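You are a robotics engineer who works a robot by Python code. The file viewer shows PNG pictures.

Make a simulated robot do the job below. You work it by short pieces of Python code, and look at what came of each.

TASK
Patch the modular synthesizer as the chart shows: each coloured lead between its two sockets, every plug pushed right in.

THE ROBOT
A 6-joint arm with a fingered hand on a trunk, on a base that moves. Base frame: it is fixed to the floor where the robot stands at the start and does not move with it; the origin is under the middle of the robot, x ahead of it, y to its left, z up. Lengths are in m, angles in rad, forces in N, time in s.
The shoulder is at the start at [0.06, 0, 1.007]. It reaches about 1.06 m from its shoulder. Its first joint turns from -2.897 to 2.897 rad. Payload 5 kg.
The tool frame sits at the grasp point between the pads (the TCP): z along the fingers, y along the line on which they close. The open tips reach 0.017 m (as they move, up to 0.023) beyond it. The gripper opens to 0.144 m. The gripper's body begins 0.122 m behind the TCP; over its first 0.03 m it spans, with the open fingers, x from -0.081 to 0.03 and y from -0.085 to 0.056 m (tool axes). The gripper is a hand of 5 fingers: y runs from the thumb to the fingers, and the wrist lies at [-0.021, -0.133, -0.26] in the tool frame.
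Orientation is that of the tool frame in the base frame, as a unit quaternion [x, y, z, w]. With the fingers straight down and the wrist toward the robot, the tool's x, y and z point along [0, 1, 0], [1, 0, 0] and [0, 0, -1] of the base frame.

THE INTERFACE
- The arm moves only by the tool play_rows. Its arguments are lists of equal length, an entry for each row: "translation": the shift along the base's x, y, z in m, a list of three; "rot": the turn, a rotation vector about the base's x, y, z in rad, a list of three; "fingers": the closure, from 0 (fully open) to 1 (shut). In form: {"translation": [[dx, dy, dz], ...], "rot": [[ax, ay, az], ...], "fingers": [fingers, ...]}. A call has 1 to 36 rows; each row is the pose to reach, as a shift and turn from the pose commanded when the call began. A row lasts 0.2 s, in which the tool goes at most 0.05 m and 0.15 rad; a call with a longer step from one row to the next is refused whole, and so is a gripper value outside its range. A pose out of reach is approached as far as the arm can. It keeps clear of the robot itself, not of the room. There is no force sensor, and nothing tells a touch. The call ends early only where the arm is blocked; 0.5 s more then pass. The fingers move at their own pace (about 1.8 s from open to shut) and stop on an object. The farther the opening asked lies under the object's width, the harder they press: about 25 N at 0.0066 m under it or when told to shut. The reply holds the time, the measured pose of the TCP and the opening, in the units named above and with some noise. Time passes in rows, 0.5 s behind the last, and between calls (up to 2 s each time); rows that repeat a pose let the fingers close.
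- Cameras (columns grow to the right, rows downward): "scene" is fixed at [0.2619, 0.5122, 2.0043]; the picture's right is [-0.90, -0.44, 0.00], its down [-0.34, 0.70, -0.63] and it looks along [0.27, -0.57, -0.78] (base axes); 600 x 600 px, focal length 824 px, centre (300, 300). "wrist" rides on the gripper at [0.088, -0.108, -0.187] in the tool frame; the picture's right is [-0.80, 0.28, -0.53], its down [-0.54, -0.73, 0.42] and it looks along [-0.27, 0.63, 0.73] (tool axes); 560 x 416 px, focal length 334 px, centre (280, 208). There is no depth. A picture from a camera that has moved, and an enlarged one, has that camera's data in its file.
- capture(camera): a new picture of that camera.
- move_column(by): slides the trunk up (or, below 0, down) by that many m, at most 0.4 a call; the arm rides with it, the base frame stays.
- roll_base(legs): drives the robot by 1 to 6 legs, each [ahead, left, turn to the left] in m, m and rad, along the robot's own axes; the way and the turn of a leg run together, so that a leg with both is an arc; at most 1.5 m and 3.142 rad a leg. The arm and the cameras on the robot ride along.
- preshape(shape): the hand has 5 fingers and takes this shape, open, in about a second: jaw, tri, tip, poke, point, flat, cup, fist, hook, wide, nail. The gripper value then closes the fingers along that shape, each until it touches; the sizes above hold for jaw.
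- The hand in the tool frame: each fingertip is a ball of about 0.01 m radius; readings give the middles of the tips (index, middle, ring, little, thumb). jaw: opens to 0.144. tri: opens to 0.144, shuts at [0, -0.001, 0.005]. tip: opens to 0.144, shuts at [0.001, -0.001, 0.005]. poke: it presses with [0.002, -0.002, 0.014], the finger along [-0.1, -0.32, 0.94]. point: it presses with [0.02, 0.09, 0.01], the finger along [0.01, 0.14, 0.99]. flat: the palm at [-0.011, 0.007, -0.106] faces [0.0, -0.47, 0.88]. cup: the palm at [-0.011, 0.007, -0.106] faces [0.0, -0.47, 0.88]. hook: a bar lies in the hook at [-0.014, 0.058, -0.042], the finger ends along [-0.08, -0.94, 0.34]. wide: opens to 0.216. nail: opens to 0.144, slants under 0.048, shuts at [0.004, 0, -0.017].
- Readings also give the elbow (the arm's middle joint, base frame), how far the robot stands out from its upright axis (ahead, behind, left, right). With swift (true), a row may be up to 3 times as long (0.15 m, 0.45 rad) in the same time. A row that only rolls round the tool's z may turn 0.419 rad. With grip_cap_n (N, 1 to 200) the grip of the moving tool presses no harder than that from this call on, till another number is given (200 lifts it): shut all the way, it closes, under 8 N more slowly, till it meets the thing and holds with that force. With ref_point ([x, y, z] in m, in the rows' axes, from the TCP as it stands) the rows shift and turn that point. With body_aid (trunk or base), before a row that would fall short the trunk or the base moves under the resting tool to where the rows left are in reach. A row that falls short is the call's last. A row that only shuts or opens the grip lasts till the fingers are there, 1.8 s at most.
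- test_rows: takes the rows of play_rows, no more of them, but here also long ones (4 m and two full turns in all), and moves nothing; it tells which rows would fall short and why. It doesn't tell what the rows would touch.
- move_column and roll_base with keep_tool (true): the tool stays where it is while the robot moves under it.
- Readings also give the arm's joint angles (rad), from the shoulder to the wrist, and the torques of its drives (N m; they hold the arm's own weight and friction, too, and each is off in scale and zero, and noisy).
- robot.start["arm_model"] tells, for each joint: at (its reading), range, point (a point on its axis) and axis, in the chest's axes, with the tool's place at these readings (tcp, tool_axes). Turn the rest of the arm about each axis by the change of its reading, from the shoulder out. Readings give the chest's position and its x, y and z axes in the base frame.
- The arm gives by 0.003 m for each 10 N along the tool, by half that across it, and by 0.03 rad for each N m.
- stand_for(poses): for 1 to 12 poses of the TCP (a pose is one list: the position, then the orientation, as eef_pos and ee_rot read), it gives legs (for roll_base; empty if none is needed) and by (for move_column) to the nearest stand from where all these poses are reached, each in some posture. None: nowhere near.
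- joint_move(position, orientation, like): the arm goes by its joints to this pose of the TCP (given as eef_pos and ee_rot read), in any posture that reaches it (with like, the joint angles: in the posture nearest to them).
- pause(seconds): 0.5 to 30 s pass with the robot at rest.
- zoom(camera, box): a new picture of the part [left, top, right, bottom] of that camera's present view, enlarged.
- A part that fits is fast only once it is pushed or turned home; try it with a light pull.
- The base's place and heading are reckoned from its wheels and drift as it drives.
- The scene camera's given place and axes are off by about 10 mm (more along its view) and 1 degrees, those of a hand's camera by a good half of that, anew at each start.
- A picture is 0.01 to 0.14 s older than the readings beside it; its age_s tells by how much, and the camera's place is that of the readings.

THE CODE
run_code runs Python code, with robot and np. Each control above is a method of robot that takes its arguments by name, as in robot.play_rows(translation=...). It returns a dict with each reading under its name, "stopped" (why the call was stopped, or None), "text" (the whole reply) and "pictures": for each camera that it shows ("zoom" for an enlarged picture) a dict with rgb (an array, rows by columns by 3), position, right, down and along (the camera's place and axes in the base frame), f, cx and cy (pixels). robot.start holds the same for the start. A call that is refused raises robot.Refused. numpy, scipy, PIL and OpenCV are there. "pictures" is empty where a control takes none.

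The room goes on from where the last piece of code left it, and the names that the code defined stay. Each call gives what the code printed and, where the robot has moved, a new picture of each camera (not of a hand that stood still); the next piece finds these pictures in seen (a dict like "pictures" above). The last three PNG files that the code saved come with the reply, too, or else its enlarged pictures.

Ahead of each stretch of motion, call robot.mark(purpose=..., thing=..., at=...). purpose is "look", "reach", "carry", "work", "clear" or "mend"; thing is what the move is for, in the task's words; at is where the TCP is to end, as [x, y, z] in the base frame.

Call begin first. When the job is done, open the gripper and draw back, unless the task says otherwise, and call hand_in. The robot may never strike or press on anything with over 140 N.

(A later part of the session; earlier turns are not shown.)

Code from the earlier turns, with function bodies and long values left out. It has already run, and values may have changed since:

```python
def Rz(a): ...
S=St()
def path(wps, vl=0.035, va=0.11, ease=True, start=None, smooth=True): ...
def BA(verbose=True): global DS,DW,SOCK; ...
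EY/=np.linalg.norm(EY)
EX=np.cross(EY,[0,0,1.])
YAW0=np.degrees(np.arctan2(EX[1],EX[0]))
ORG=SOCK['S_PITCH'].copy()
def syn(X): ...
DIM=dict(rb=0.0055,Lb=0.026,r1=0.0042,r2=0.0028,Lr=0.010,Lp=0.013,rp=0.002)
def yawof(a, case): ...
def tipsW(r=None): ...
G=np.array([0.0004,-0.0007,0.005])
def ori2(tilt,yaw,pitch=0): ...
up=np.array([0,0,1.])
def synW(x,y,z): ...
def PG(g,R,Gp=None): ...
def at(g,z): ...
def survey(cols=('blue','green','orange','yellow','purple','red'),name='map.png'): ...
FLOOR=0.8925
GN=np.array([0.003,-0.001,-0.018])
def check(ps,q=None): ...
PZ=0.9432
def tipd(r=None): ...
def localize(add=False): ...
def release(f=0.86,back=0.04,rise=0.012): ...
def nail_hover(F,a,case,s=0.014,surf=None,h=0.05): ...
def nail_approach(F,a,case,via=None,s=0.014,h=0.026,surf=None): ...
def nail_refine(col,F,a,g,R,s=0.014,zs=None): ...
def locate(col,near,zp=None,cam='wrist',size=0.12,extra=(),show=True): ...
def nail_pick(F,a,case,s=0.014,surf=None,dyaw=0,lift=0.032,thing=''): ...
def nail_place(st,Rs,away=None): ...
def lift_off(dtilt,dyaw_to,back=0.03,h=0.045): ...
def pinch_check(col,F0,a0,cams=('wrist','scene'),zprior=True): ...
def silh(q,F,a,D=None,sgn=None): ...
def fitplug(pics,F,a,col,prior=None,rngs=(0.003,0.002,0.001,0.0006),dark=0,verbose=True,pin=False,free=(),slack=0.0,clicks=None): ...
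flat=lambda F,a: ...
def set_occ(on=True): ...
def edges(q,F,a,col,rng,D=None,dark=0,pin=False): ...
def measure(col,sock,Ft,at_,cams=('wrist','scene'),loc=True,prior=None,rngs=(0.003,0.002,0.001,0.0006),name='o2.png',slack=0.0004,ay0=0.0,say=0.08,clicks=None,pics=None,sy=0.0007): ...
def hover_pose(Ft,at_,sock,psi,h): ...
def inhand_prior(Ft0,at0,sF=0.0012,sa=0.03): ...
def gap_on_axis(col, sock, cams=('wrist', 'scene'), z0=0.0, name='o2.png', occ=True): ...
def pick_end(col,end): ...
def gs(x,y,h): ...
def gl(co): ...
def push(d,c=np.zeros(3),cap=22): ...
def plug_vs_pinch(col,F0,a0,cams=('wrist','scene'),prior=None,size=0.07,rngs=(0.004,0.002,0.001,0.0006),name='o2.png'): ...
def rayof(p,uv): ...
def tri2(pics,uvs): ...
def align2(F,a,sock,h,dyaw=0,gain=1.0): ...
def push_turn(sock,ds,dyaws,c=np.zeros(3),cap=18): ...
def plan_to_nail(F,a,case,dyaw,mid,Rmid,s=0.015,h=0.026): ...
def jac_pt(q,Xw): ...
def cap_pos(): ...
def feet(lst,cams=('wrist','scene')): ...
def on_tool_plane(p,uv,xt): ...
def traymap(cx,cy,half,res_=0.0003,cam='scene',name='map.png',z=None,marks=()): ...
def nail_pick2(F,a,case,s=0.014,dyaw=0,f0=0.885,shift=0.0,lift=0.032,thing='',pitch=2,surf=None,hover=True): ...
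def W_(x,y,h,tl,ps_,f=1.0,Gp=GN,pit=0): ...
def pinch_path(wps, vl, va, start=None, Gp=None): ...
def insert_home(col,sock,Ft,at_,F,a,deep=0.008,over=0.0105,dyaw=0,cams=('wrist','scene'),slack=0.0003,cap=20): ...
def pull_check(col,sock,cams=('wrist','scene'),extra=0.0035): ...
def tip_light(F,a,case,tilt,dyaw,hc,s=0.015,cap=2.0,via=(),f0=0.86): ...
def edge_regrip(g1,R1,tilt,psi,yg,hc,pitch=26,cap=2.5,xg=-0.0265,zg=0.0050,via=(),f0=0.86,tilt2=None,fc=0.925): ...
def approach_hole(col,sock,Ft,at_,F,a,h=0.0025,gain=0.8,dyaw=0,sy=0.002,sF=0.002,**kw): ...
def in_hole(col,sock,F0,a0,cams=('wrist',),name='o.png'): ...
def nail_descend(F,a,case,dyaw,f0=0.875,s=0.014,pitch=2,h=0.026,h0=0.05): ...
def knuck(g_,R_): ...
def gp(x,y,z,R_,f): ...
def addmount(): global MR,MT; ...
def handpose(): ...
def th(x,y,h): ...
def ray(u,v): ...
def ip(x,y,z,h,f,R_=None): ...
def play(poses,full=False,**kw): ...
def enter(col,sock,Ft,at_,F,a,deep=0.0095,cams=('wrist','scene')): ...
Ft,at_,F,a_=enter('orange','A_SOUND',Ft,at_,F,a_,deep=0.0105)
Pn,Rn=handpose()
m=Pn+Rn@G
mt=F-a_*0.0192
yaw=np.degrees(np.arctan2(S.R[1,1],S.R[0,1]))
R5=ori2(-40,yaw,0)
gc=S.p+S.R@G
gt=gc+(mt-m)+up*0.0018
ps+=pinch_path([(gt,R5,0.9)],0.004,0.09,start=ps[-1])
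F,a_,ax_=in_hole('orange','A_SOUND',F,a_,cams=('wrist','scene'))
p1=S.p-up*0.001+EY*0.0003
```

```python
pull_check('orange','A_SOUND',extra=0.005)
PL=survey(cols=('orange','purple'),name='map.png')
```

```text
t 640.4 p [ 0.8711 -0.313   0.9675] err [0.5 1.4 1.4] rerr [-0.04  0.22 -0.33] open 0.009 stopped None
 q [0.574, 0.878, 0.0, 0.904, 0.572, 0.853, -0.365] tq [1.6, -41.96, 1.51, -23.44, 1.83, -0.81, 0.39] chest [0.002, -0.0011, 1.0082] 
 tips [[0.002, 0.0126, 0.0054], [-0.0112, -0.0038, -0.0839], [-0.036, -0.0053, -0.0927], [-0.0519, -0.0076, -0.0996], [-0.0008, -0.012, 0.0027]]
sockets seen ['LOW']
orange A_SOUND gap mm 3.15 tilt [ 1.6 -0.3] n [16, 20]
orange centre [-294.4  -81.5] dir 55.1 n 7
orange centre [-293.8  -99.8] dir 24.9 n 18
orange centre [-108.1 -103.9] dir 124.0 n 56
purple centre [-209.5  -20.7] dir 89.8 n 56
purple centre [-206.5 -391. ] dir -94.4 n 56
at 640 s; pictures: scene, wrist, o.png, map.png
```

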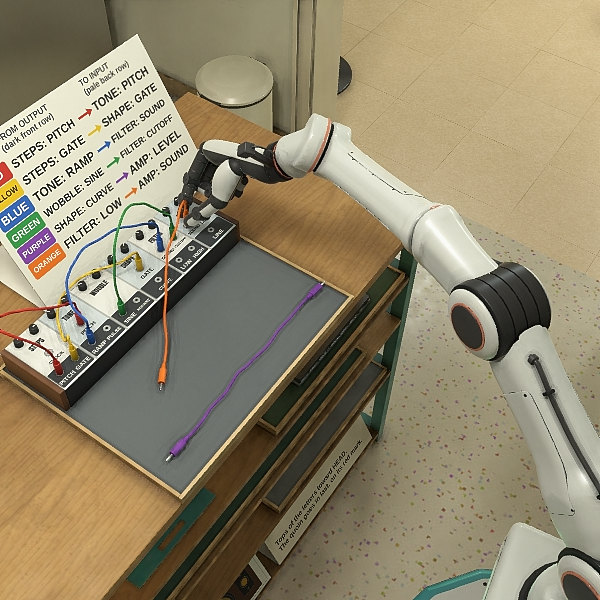

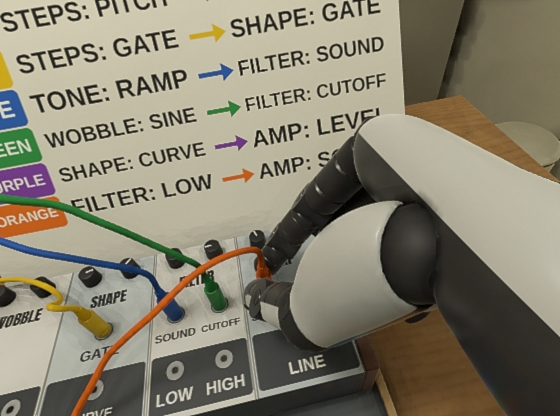

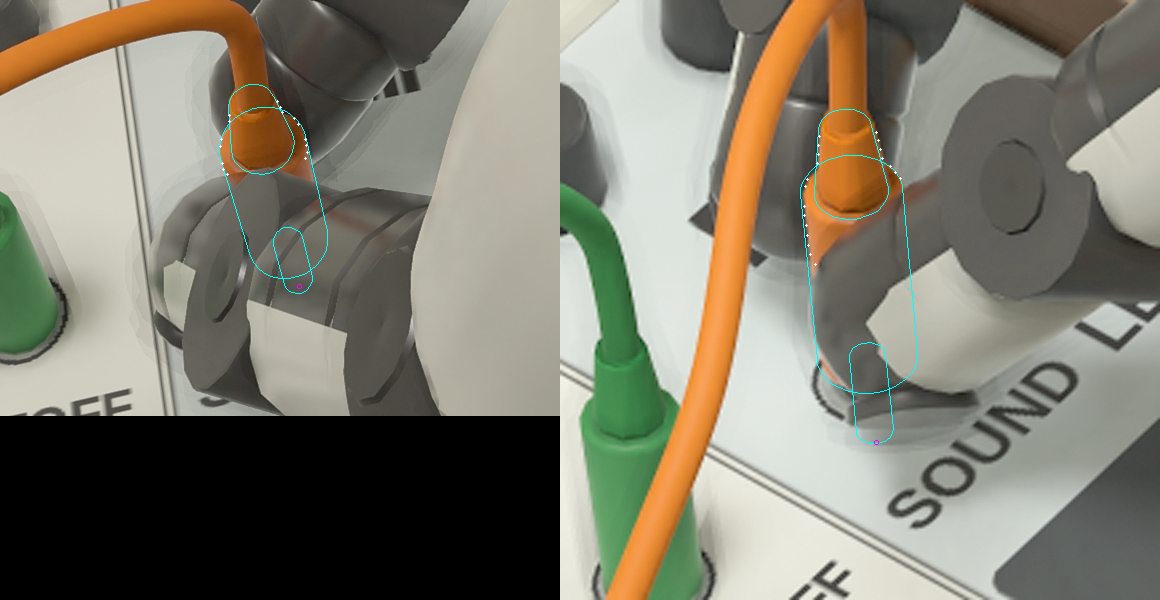

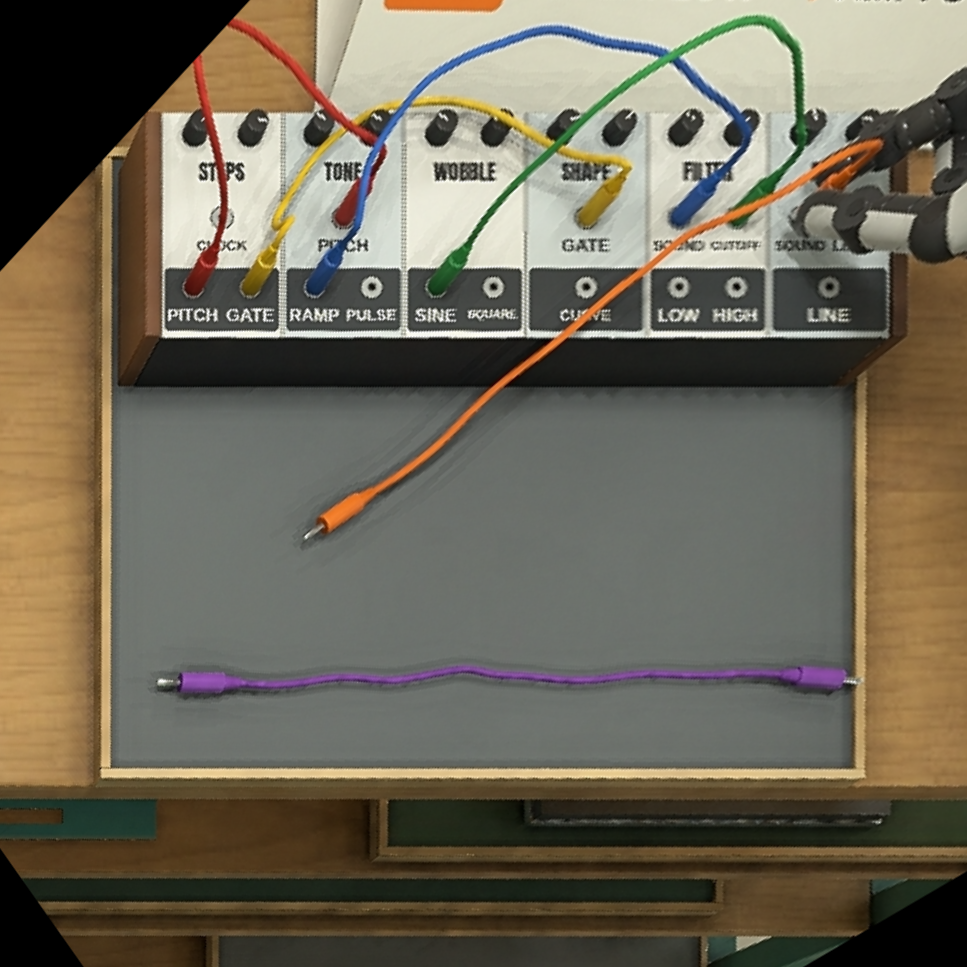

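```python
robot.mark(purpose='mend',thing='orange plug: press home again in AMP: SOUND',at=(S.p-up*0.006).tolist())
push(0.0155,cap=20)
gap_on_axis('orange','A_SOUND',z0=-0.0003);print(tipd())
```

```text
t 641.8 p [ 0.8712 -0.3161  0.9604] err [ 0.6 -1.7  9.8] rerr [-0.2  -0.27 -0.35] open 0.0084 stopped None
 q [0.576, 0.883, 0.0, 0.916, 0.604, 0.834, -0.389] tq [1.35, -28.44, 1.56, -13.52, -0.03, -0.91, -0.37] chest [-0.0001, -0.0013, 1.0074] 
 tips [[0.0029, 0.0121, 0.0056], [-0.0112, -0.0038, -0.0839], [-0.036, -0.0053, -0.0927], [-0.0519, -0.0076, -0.0996], [0.0023, -0.0119, 0.0031]]
sockets seen ['LOW']
orange A_SOUND gap mm -1.45 tilt [-2.   1.1] n [20, 21]
0.024137315509393336
at 642 s; pictures: scene, wrist, o2.png
```

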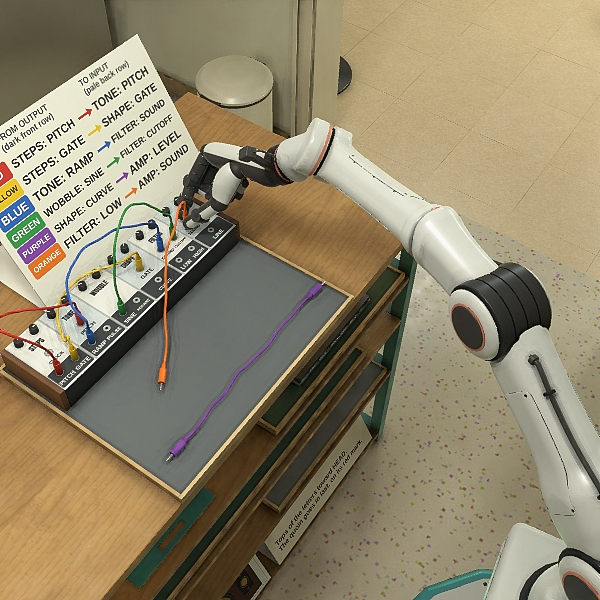

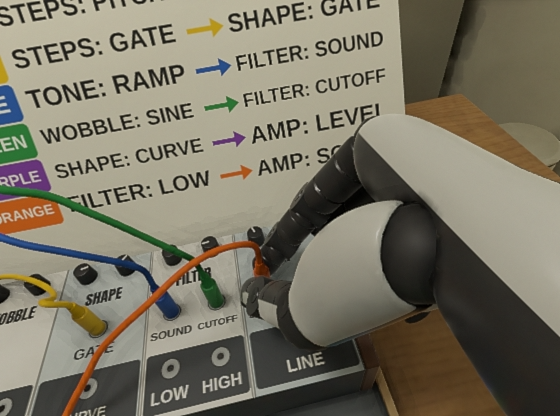

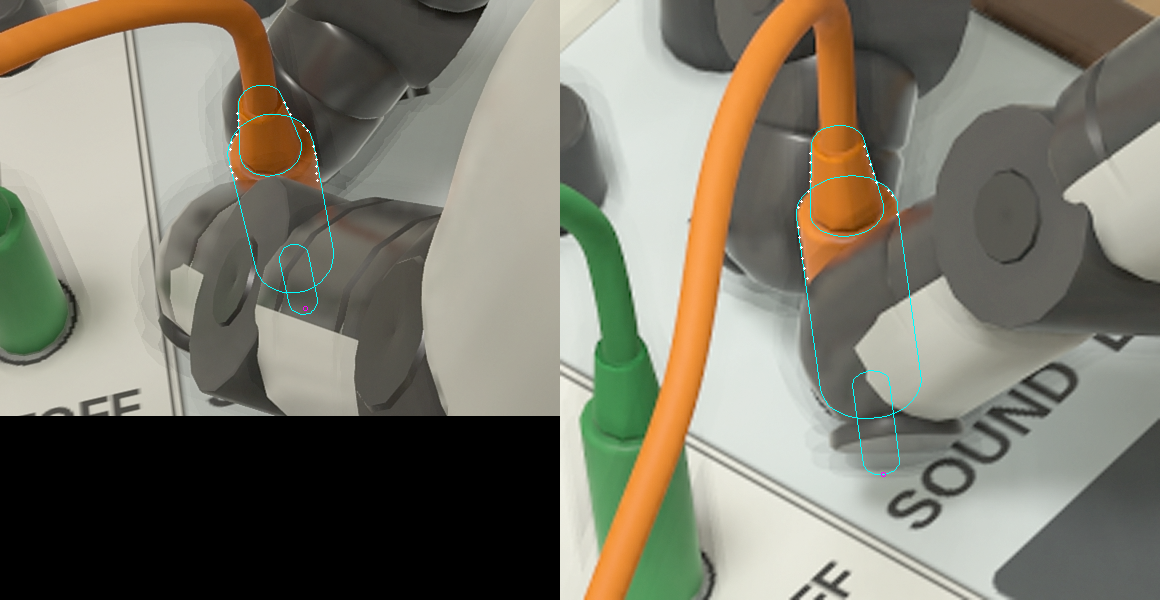

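```python
robot.mark(purpose='work',thing='orange plug in AMP: SOUND (light pull)',at=(S.p+up*0.0115).tolist())
pull_check('orange','A_SOUND',extra=0.0018)
```

```text
t 643.6 p [ 0.8706 -0.3144  0.9642] err [-0.  0.  2.] rerr [-0.27  0.1  -0.31] open 0.0073 stopped None
 q [0.574, 0.88, 0.0, 0.915, 0.585, 0.843, -0.375] tq [0.84, -38.73, 1.55, -20.57, 1.49, -0.56, 0.16] chest [0.0015, -0.001, 1.0085] 
 tips [[0.0023, 0.0119, 0.0052], [-0.0112, -0.0038, -0.0839], [-0.036, -0.0053, -0.0927], [-0.0519, -0.0076, -0.0996], [0.0003, -0.0121, 0.0044]]
sockets seen ['LOW']
orange A_SOUND gap mm -1.07 tilt [0.1 0.3] n [16, 20]
at 644 s; pictures: scene, wrist, o.png
```

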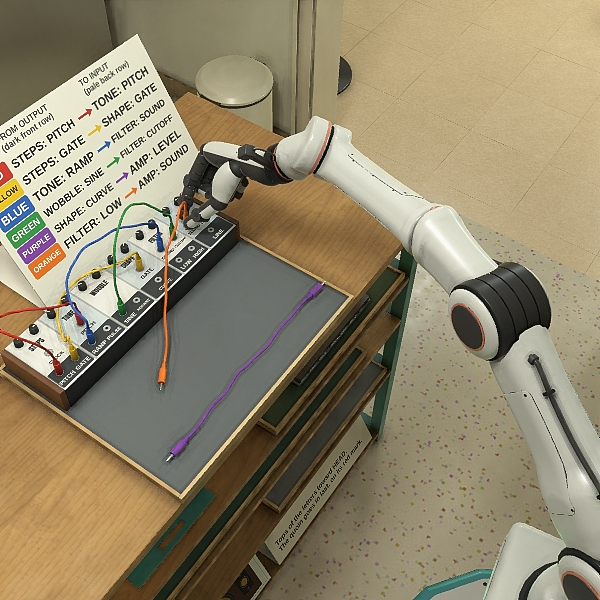

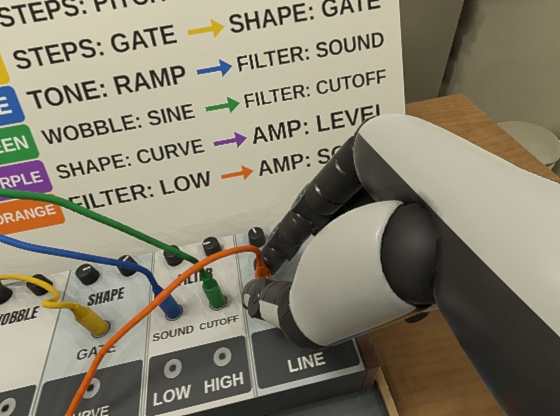

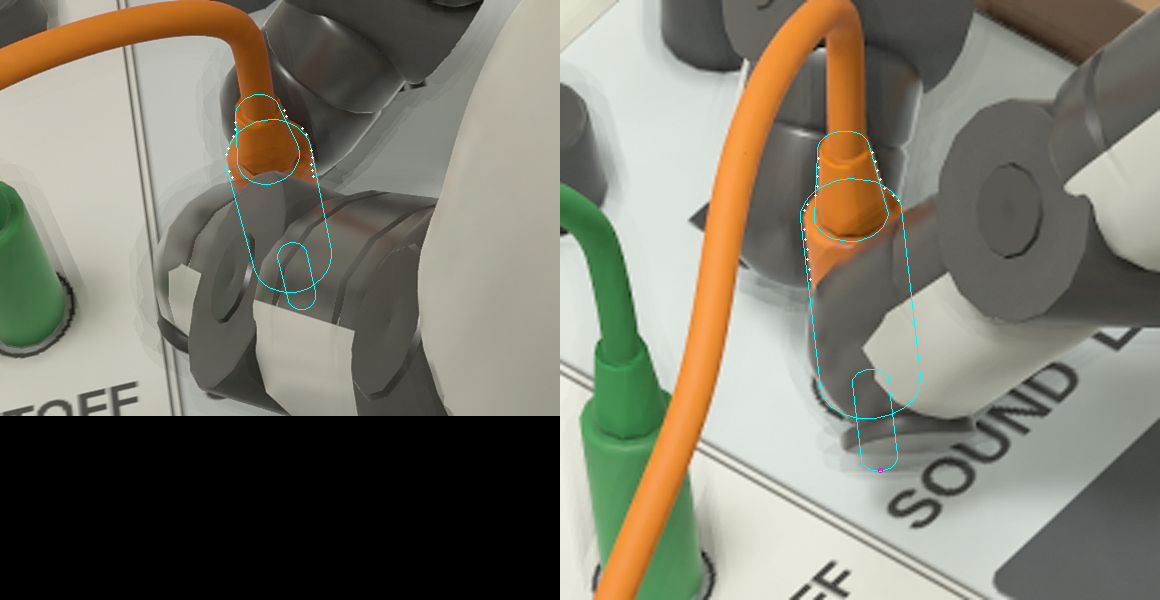

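```python
Fo,ao=min(PL['orange'],key=lambda x:abs(syn(x[0])[0]+0.115))
print(syn(Fo),yawof(ao,'B')-YAW0)
g,R=plan_to_nail(Fo,ao,'B',-5,None,None,s=0.0145,h=0.05)
ps=[(S.p-up*0.0015,S.R,0.86),(S.p-up*0.0015,S.R,0.86)]
Ra=ori2(-32,YAW0-22);Rb=ori2(-4,YAW0+20)
wp=[(synW(0.033,-0.365,0.033),S.R,0.86),(synW(0.012,-0.380,0.058),Ra,0.86),(synW(-0.065,-0.35,0.068),ori2(-20,YAW0-6),0.7),(synW(-0.140,-0.22,0.05),Rb,0.3),(g+up*0.018-EX*0.008,R,0.0)]
ps+=pinch_path(wp,0.026,0.11,start=ps[-1]);q=check(ps)
robot.mark(purpose='clear',thing='orange plug in AMP: SOUND',at=ps[-1][0].tolist())
play(ps,True)
robot.mark(purpose='reach',thing='orange lead, free plug',at=PG(at(g,FLOOR+0.0105),R,GN).tolist())
r=robot.preshape(shape='nail');S.f=0.0;S.last=r
Fo,ao=locate('orange',Fo-ao*0.013,size=0.08)
print([(syn(t_)*1000).round(1) for t_ in tipsW()],tipd())
import re,ast
def cmd_offset():
    r=robot.test_rows(translation=[[0,0,0]],rot=[[0,0,0]],fingers=[float(S.f)])
    tp=np.array(ast.literal_eval(re.search(r'frame\): (\[\[.*\]\])',r['text']).group(1)));ft=np.array(S.last['fingertips'])
    return tp-(S.p+ft@S.R.T)
print((cmd_offset()*1000).round(1))
feet([('orange','A_SOUND'),('green','CUTOFF')],cams=('scene',))
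```

```text
[-0.1153 -0.0932 -0.0445] 33.98635909767894
rows 21 ikerr 0.0 max step [0.04 0.08 0.   0.11 0.15 0.12 0.11] min|q6| 0.84 end [ 0.2   0.44  0.    1.43  0.25  0.88 -1.06]
t 648.8 p [ 0.7556 -0.0473  0.965 ] err [ 0.6  0.3 -0.5] rerr [-0.16 -0.03 -0.17] open 0.1386 stopped None
 q [0.194, 0.433, 0.0, 1.445, 0.25, 0.873, -1.049] tq [1.28, -27.13, 1.57, -18.51, 0.8, -1.02, 0.14] chest [0.0014, -0.0002, 1.0079] 
 tips [[0.0, 0.0796, 0.0044], [-0.0121, -0.006, -0.0671], [-0.0346, -0.0104, -0.0792], [-0.0516, -0.0113, -0.0874], [-0.0002, -0.0834, 0.0035]]
orange centre [-106.8 -105.5  -44.3] dir [123.7  -0. ] n 56
[array([-44.2, -66.5,  18.7]), array([-186.9, -145.2,   19.7])] 0.16300260734110975
[[-0.5 -0.5 -0.1]
 [-0.6  0.   0.4]
 [-0.4 -0.4  0.3]
 [-0.6 -0.1  1.1]
 [ 0.   0.2 -0. ]]
orange A_SOUND gap mm -0.7 tilt [1.  0.1] n [56]
green CUTOFF gap mm -0.95 tilt [0.7 0.2] n [41]
at 650 s; pictures: scene, wrist, o.png, tmp.png, feet_scene.png
```

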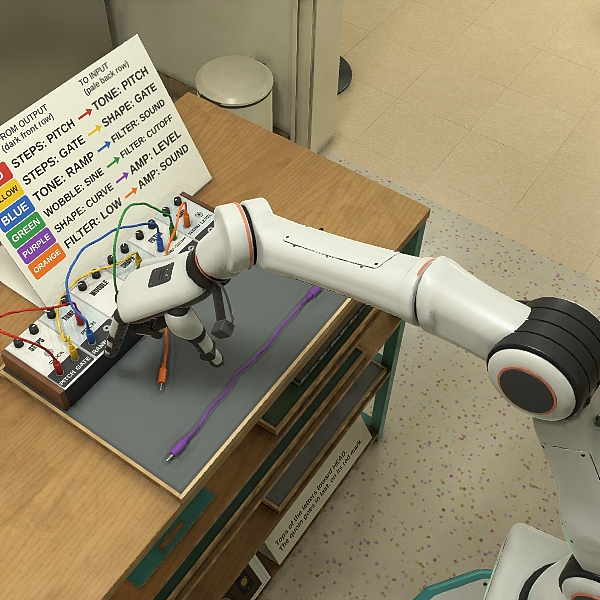

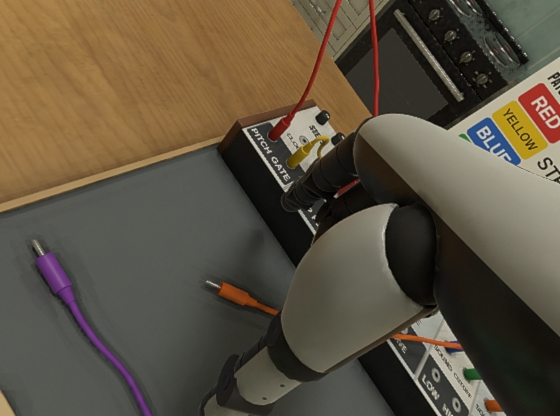

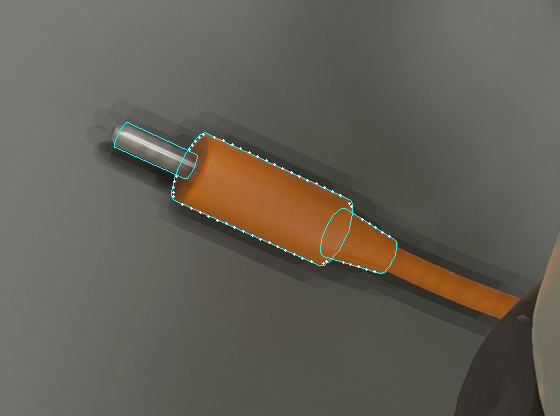

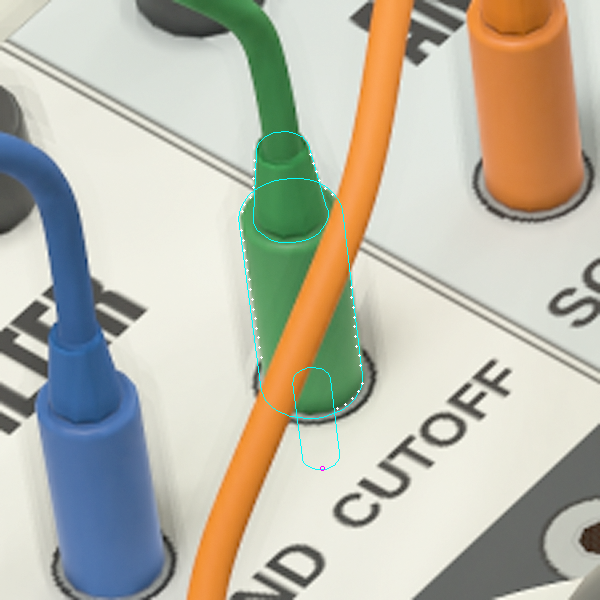

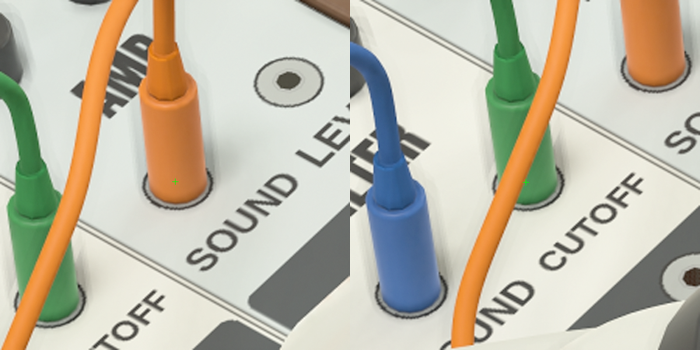

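```python
nail_descend(Fo,ao,'B',-3,s=0.0145)
Fo,ao=locate('orange',Fo-ao*0.013,size=0.08,show=False)
ok=tipd()<0.05 and nail_pick2(Fo,ao,'B',s=0.0145,dyaw=-3,f0=0.875,thing='orange lead, second plug',hover=False)
if ok:
    st=at(synW(-0.003,-0.182,0),PZ);Rs=ori2(-3,YAW0-12,0)
    robot.mark(purpose='carry',thing='orange lead, second plug: to the panel for a pin-down grip',at=PG(st+up*0.0124,Rs,GN).tolist())
    ps=pinch_path([(synW(-0.102,-0.135,0.012),ori2(0,YAW0+18,2),1),(synW(-0.060,-0.175,0.032),ori2(-2,YAW0-6,0),1),(st+up*0.024,Rs,1)],0.016,0.11,Gp=GN);check(ps)
    play(ps,True);print(tipd())
```

```text
rows 11 ikerr 0.0 max step [0.   0.01 0.   0.01 0.03 0.02 0.02] min|q6| 0.75 end [ 0.21  0.52  0.    1.5   0.45  0.75 -1.22]
t 652.4 p [ 0.7666 -0.0517  0.9005] err [ 0.9  0.8 -0. ] rerr [-0.02 -0.15 -0.55] open 0.0196 stopped None
 q [0.213, 0.506, 0.0, 1.511, 0.452, 0.731, -1.213] tq [1.07, -28.33, 1.52, -17.51, 0.8, -0.79, 0.16] chest [0.0014, -0.0002, 1.0079] 
 tips [[0.0039, 0.0194, -0.0163], [-0.0121, -0.006, -0.0671], [-0.0346, -0.0104, -0.0792], [-0.0516, -0.0113, -0.0874], [0.0029, -0.0217, -0.0171]]
0.041119946498019665
orange centre [-106.6 -105.9  -44.4] dir [123.8   0.1] n 42
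rows 4 ikerr 0.0 max step [0.   0.02 0.   0.01 0.02 0.01 0.03] min|q6| 0.72 end [ 0.22  0.53  0.    1.51  0.48  0.72 -1.25]
t 653.3 p [ 0.7656 -0.0513  0.8862] err [-0.2  1.6  1.2] rerr [ 0.03 -0.06 -0.16] open 0.0188 stopped None
[array([-89.2, -94.4, -38.9]), array([-122.3, -115.8,  -38.4])]
t 654.2 p [ 0.7649 -0.0519  0.8865] err [-0.9  1.   1.5] rerr [ 0.16 -0.28 -0.16] open 0.0057 stopped None
t 655.6 p [ 0.7651 -0.051   0.9169] err [-0.7  1.9 -0.1] rerr [-0.03 -0.15 -0.16] open 0.0048 stopped None
 q [0.215, 0.494, 0.0, 1.489, 0.417, 0.773, -1.203] tq [1.02, -27.77, 1.47, -18.1, 0.89, -0.73, 0.16] chest [0.0014, -0.0002, 1.0079] 
 tips [[0.0043, 0.0111, -0.0162], [-0.0127, -0.0038, -0.0798], [-0.0366, -0.0082, -0.0901], [-0.0525, -0.0091, -0.0982], [0.0041, -0.0134, -0.0185]]
tips 0.024608535104715196
rows 12 ikerr 0.0 max step [0.01 0.05 0.   0.07 0.12 0.04 0.18] min|q6| 0.67 end [ 0.19  0.71  0.    1.06 -0.3   0.85  0.  ]
t 658.6 p [ 0.8541 -0.1417  0.9505] err [-0.2  0.3  1.4] rerr [-0.28  0.02 -0.42] open 0.0044 stopped None
 q [0.19, 0.698, 0.0, 1.075, -0.321, 0.84, 0.024] tq [0.77, -32.87, 1.49, -18.55, -0.28, -2.23, 0.16] chest [0.0016, -0.0003, 1.0079] 
 tips [[0.0043, 0.0111, -0.0162], [-0.0127, -0.0038, -0.0798], [-0.0366, -0.0082, -0.0901], [-0.0525, -0.0091, -0.0982], [0.0031, -0.0131, -0.018]]
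0.024296501805815583
at 659 s; pictures: scene, wrist, o.png
```

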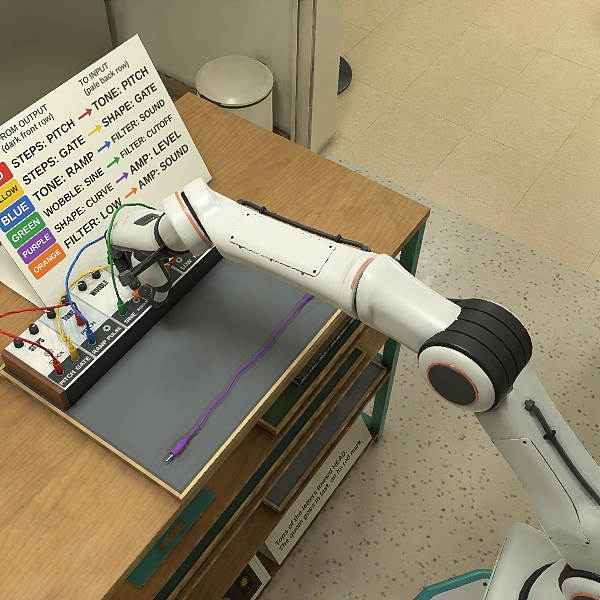

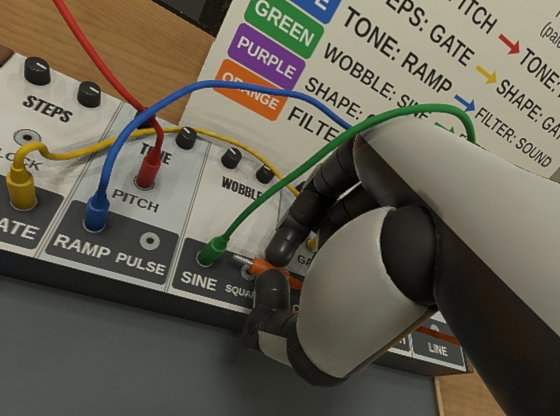

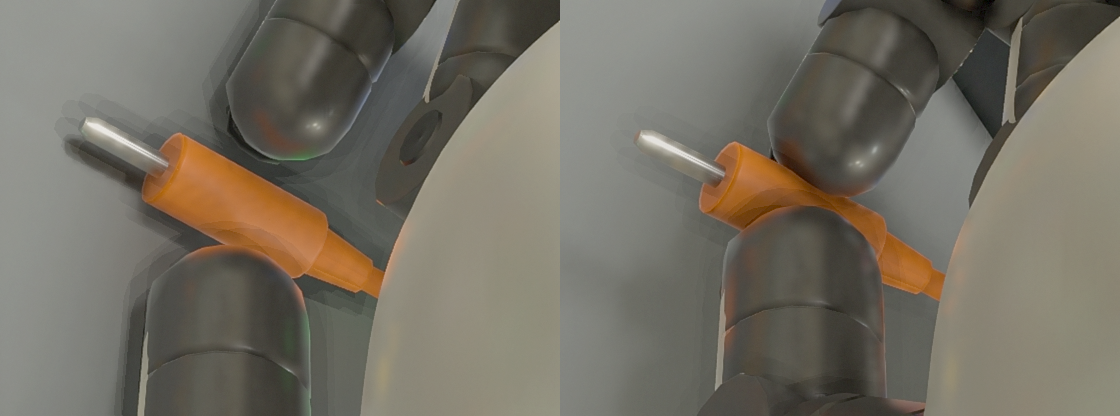

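```python
ps=path([(PG(st+up*0.0122,Rs,GN),Rs,1.0)],vl=0.008);ps+=[(ps[-1][0],Rs,0.85)]
play(ps,True)
Fo,ao=locate('orange',st,zp=ORG[2]+0.0058,size=0.08)
print('rel yaw B',yawof(ao,'B')-YAW0,[(syn(t_)*1000).round(1) for t_ in tipsW()])
```

```text
t 660.7 p [ 0.8543 -0.1411  0.9372] err [ 0.   0.9 -0.1] rerr [-0.56 -0.17 -0.52] open 0.022 stopped None
 q [0.188, 0.7, 0.0, 1.105, -0.318, 0.803, 0.044] tq [1.24, -32.38, 1.44, -19.04, -0.31, -2.52, 0.22] chest [0.0015, -0.0002, 1.0079] 
 tips [[0.0041, 0.0225, -0.0152], [-0.0129, -0.0053, -0.0649], [-0.0352, -0.0097, -0.0769], [-0.0525, -0.0116, -0.0873], [0.0024, -0.0236, -0.0162]]
orange centre [  -6.1 -177.1    5.6] dir [38.3  0.1] n 42
rel yaw B -51.67869770249746 [array([  20.1, -184.8,   10.6]), array([ -25.3, -176.5,   11.2])]
at 661 s; pictures: scene, wrist, o.png
```

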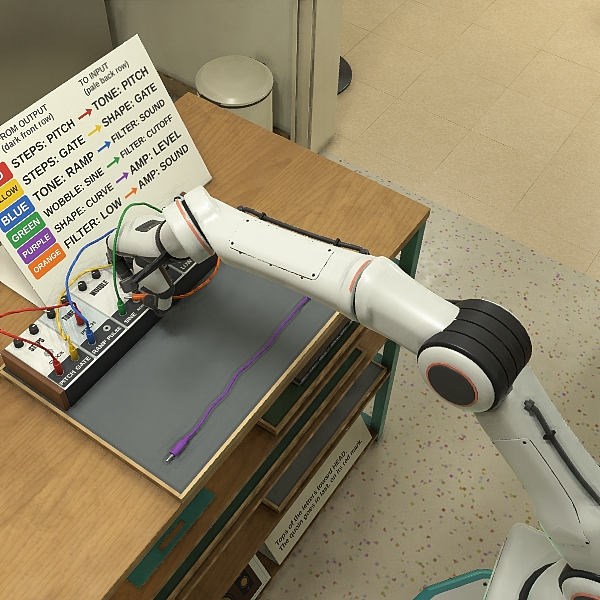

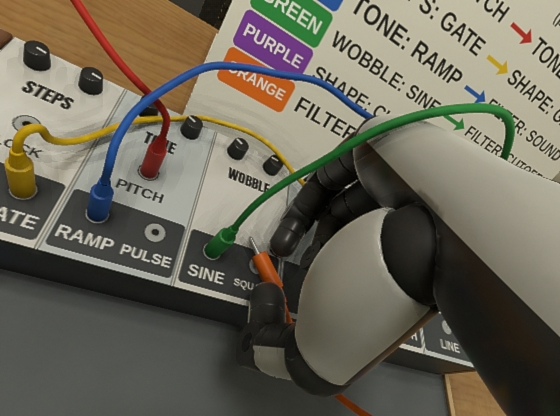

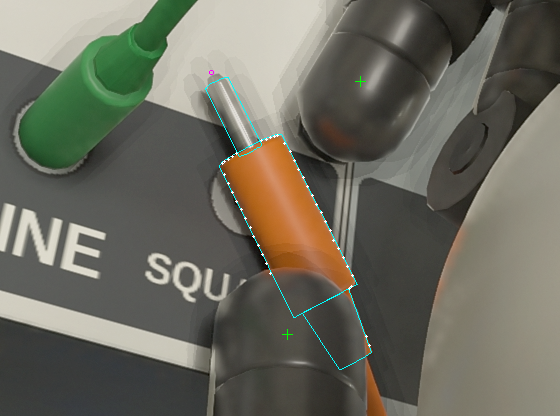

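```python
lift_off(-10,YAW0-38,back=0.052,h=0.040)
r=robot.preshape(shape='tip');S.f=0.0;S.last=r
Fo,ao=locate('orange',Fo-ao*0.013,zp=ORG[2]+0.0058,size=0.1)
print('rel yaw B',yawof(ao,'B')-YAW0,[(syn(t_)*1000).round(1) for t_ in tipsW()])
```

```text
rows 8 ikerr 0.0 max step [0.01 0.04 0.   0.06 0.06 0.03 0.14] min|q6| 0.8 end [ 0.14  0.5   0.    1.34 -0.63  0.85  0.73]
t 662.8 p [ 0.804  -0.1344  0.9761] err [ 1.2  0.1 -1.2] rerr [-0.19 -0.2  -0.32] open 0.0239 stopped None
orange centre [  -5.  -176.3    5.8] dir [38.1 -0. ] n 56
rel yaw B -51.88467336718894 [array([   9.1, -232.4,   30.5]), array([-117.2, -132.8,   31.6])]
at 664 s; pictures: scene, wrist, o.png
```

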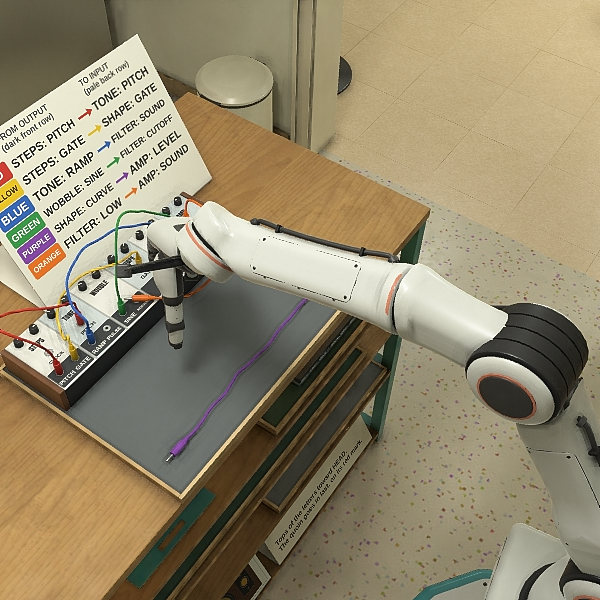

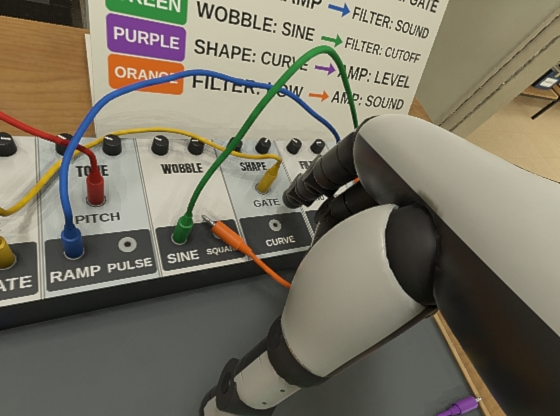

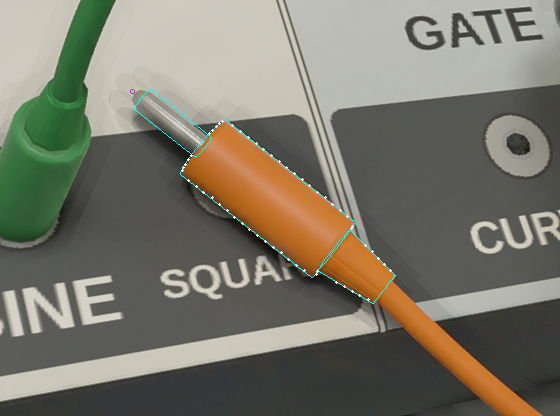

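```python
g,R=tip_light(Fo,ao,'B',-22,11,0.012,s=0.0135)
F2,a2=locate('orange',g,zp=ORG[2]+0.0058,size=0.07)
print([(syn(t)*1000).round(1) for t in tipsW()],(syn(F2-a2*0.0135)*1000).round(1),(syn(g)*1000).round(1),tipd())
```

```text
rows 9 ikerr 0.0 max step [0.01 0.02 0.   0.03 0.03 0.05 0.03] min|q6| 0.62 end [ 0.17  0.54  0.    1.34 -0.49  0.62  0.88]
t 666.4 p [ 0.8513 -0.1365  0.9741] err [ 0.2 -0.5  0.4] rerr [-0.19  0.06 -0.64] open 0.0259 stopped None
 q [0.168, 0.536, 0.0, 1.346, -0.518, 0.62, 0.906] tq [1.19, -29.58, 1.45, -19.23, -0.62, -2.3, 0.09] chest [0.0014, -0.0003, 1.0079] 
 tips [[0.0016, 0.018, 0.0049], [-0.0128, -0.0066, -0.0692], [-0.035, -0.0096, -0.0813], [-0.0501, -0.011, -0.0889], [0.0, -0.0265, 0.004]]
orange centre [  -5.1 -177.2    5.8] dir [38.2  0. ] n 36
[array([   9.6, -188.7,   28.7]), array([ -24.9, -160.6,   27.3])] [  -5.5 -177.5    5.8] [  -5.3 -176.6   13.1] 0.044537849072446234
at 666 s; pictures: scene, wrist, o.png
```

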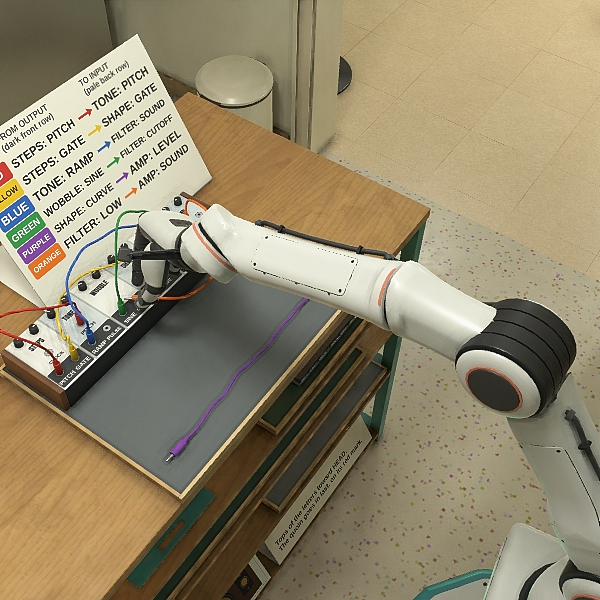

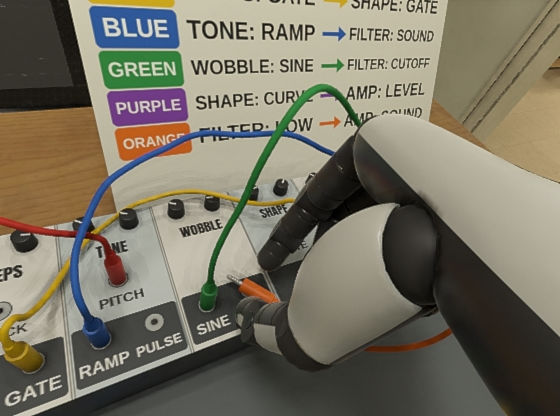

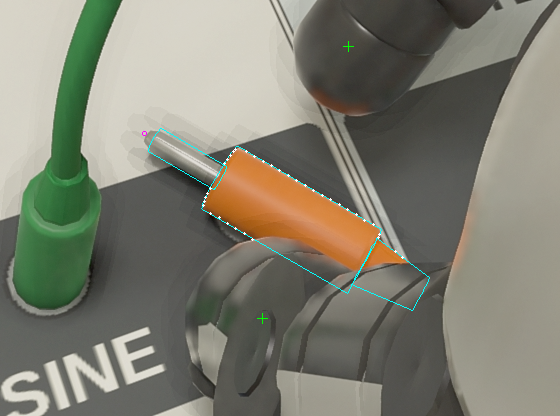

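```python
def light_turn(g1,R1,via,x2,y2,tilt,psi,hc=0.0115,f0=0.86,cap=2.5):
    ps=path([(PG(g1+up*0.006,R1),R1,f0),(PG(g1,R1),R1,f0)],vl=0.007)+[(PG(g1,R1),R1,0.98)]
    play(ps,grip_cap_n=cap);print('light',tipd())
    R2=ori2(tilt,YAW0+psi,3);g2=at(synW(x2,y2,0),PZ+hc)
    robot.mark(purpose='work',thing='slide the plug to the panel edge for a centred grip',at=PG(g2,R2).tolist())
    ps=pinch_path([(at(synW(x,y,0),PZ+hc),ori2(tl,YAW0+p_,2),0.98) for x,y,tl,p_ in via]+[(g2,R2,0.98)],0.008,0.10)
    check(ps);play(ps,True);print('turned',tipd(),[(syn(t)*1000).round(1) for t in tipsW()])
    return g2,R2
g2,R2=light_turn(g-up*0.0005,R,[(-0.012,-0.178,-26,-28)],-0.0205,-0.179,-32,-15)
localize()
a0=Rz(YAW0+64)@np.array([1.,0,0]);F0=at(g2+a0*0.016,ORG[2]+0.0057)
flat=lambda F,a:np.array([(F[2]-ORG[2]-0.0057)/0.0005,a[2]/0.03])
F,a_,off=plug_vs_pinch('orange',F0,a0,rngs=(0.005,0.003,0.002,0.001,0.0006),prior=flat)
print('front',(syn(F)*1000).round(1),'s16',(syn(F-a_*0.016)*1000).round(1))
```

```text
t 669.0 p [ 0.8523 -0.1353  0.9613] err [1.2 0.7 2.1] rerr [-0.15  0.2  -0.51] open 0.0029 stopped None
light 0.026749579435946278
rows 7 ikerr 0.0 max step [0.04 0.02 0.   0.02 0.27 0.06 0.32] min|q6| 0.48 end [ 0.37  0.59  0.    1.37  0.68  0.65 -0.54]
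t 671.2 p [ 0.8368 -0.1371  0.9608] err [0.4 0.1 2. ] rerr [-0.25 -0.29 -0.1 ] open 0.0017 stopped None
 q [0.363, 0.578, 0.0, 1.381, 0.689, 0.637, -0.541] tq [1.71, -27.01, 1.5, -16.36, 0.3, -0.63, -0.18] chest [0.0013, -0.0005, 1.0079] 
 tips [[0.002, 0.0128, 0.006], [-0.0119, -0.0048, -0.0703], [-0.0353, -0.0101, -0.0805], [-0.0504, -0.0108, -0.0895], [0.0006, -0.0117, 0.0044]]
turned 0.024592071893193547 [array([  -6.6, -180.5,   15.4]), array([ -30.8, -176.1,   14.6])]
sockets seen ['PULSE']
n [17, 20] pinch from front 17.3 offset tool [-4.4 -0.3  6.6] syn [ 0.  -0.3 -7.9] a_t [0.7859 0.297  0.5424] dir [57.4 -1.4]
front [ -10.7 -162.5    6.1] s16 [ -19.3 -176.     6.5]
at 671 s; pictures: scene, wrist, o2.png
```

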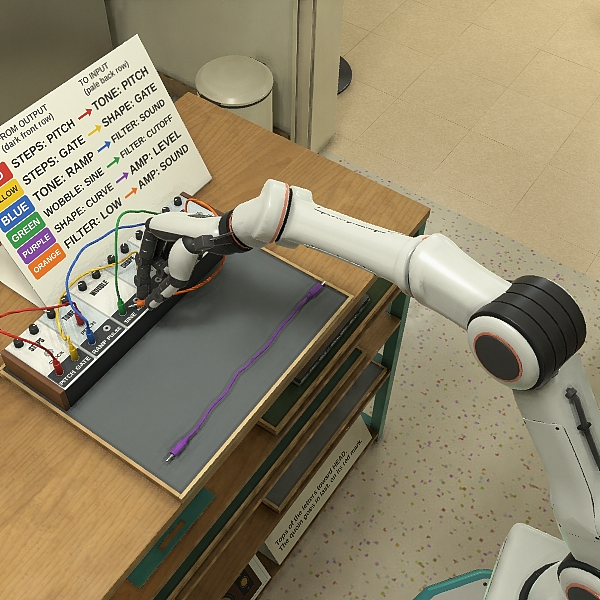

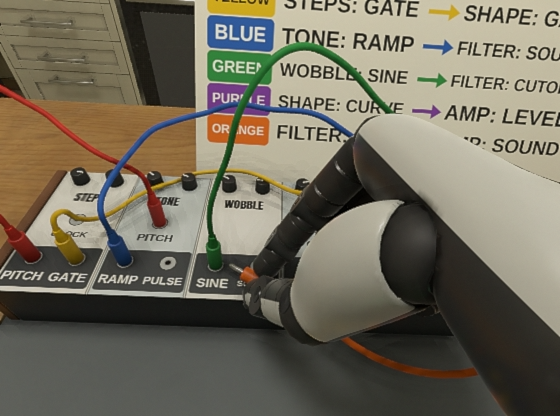

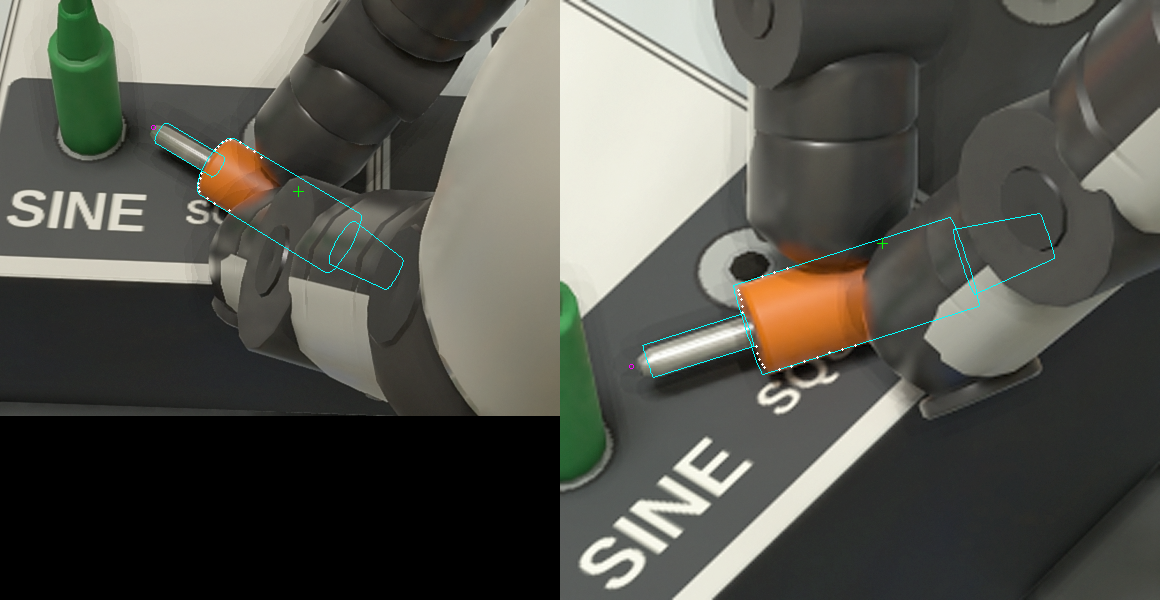

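```python
def ipt(x,y,z,h,f,R_): return (PG(at(synW(x,y,0),ORG[2]+z)-R_[:,1]*h,R_),R_,f)
def index_drag(I0,I1,tilt0,tilt,psi,pitch,n=5):
    R3=ori2(tilt,YAW0+psi,pitch)
    ps=[(S.p+up*0.002,S.R,0.85)]
    for i in range(n):
        t=(i+1)/n;R_=ori2(tilt0+(tilt-tilt0)*t,YAW0+psi,3+(pitch-3)*t)
        ps.append(ipt(I0[0]+0.002*(1-t),I0[1],0.0126+0.001*(1-t),0.022,0.85,R_))
    for t,h,f in ((0.35,0.022,0.85),(0.7,0.019,0.89),(0.95,0.016,0.925),(1,0.016,0.925)):
        ps.append(ipt(I0[0]+(I1[0]-I0[0])*t,I0[1]+(I1[1]-I0[1])*t,0.0126+0.0003*t,h,f,R3))
    check(ps);play(ps,True,grip_cap_n=3)
    print([(syn(t)*1000).round(1) for t in tipsW()],tipd())
    return S.p+R3@G,R3
g3,R3=index_drag((-0.004,-0.182),(-0.0128,-0.1775),-32,-46,-15,28)
localize()
F,a_,off=plug_vs_pinch('orange',F-EX*0.006+EY*0.003,a_,rngs=(0.005,0.003,0.002,0.001,0.0006),prior=lambda F,a:np.array([(F[2]-ORG[2]-0.0057)/0.002,a[2]/0.1]))
print('front',(syn(F)*1000).round(1),'s16',(syn(F-a_*0.016)*1000).round(1))
```

```text
rows 10 ikerr 0.0 max step [0.02 0.04 0.   0.12 0.34 0.14 0.35] min|q6| 0.57 end [ 0.44  0.6   0.    1.7   1.87  0.9  -1.96]
t 673.7 p [ 0.8295 -0.1322  0.9509] err [-0.2 -0.7  0.2] rerr [ 0.15  0.19 -0.53] open 0.0149 stopped None
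 q [0.436, 0.59, 0.0, 1.712, 1.888, 0.895, -1.963] tq [1.08, -28.71, 1.37, -16.32, 1.06, 3.25, 0.03] chest [0.0013, -0.0006, 1.0079] 
 tips [[0.001, 0.0168, 0.0055], [-0.0127, -0.0043, -0.0682], [-0.0348, -0.0104, -0.0794], [-0.051, -0.0112, -0.0872], [0.0005, -0.0182, 0.0041]]
[array([ -11.4, -178. ,   13.9]), array([ -41.9, -170.9,   -1.9])] 0.03503155720204285
sockets seen ['CLOCK', 'PULSE']
dv mrad/mm [ 1.6 -0.6  0.7 -0.6 -1.3  0. ] rms 0.1
n [29, 37] pinch from front 20.0 offset tool [-0.2 -0.7  0.3] syn [-0.4  0.2 -0.7] a_t [0.6283 0.1414 0.765 ] dir [65.2 -0.2]
front [ -19.1 -155.8    5.4] s16 [ -25.8 -170.3    5.4]
at 674 s; pictures: scene, wrist, o2.png
```

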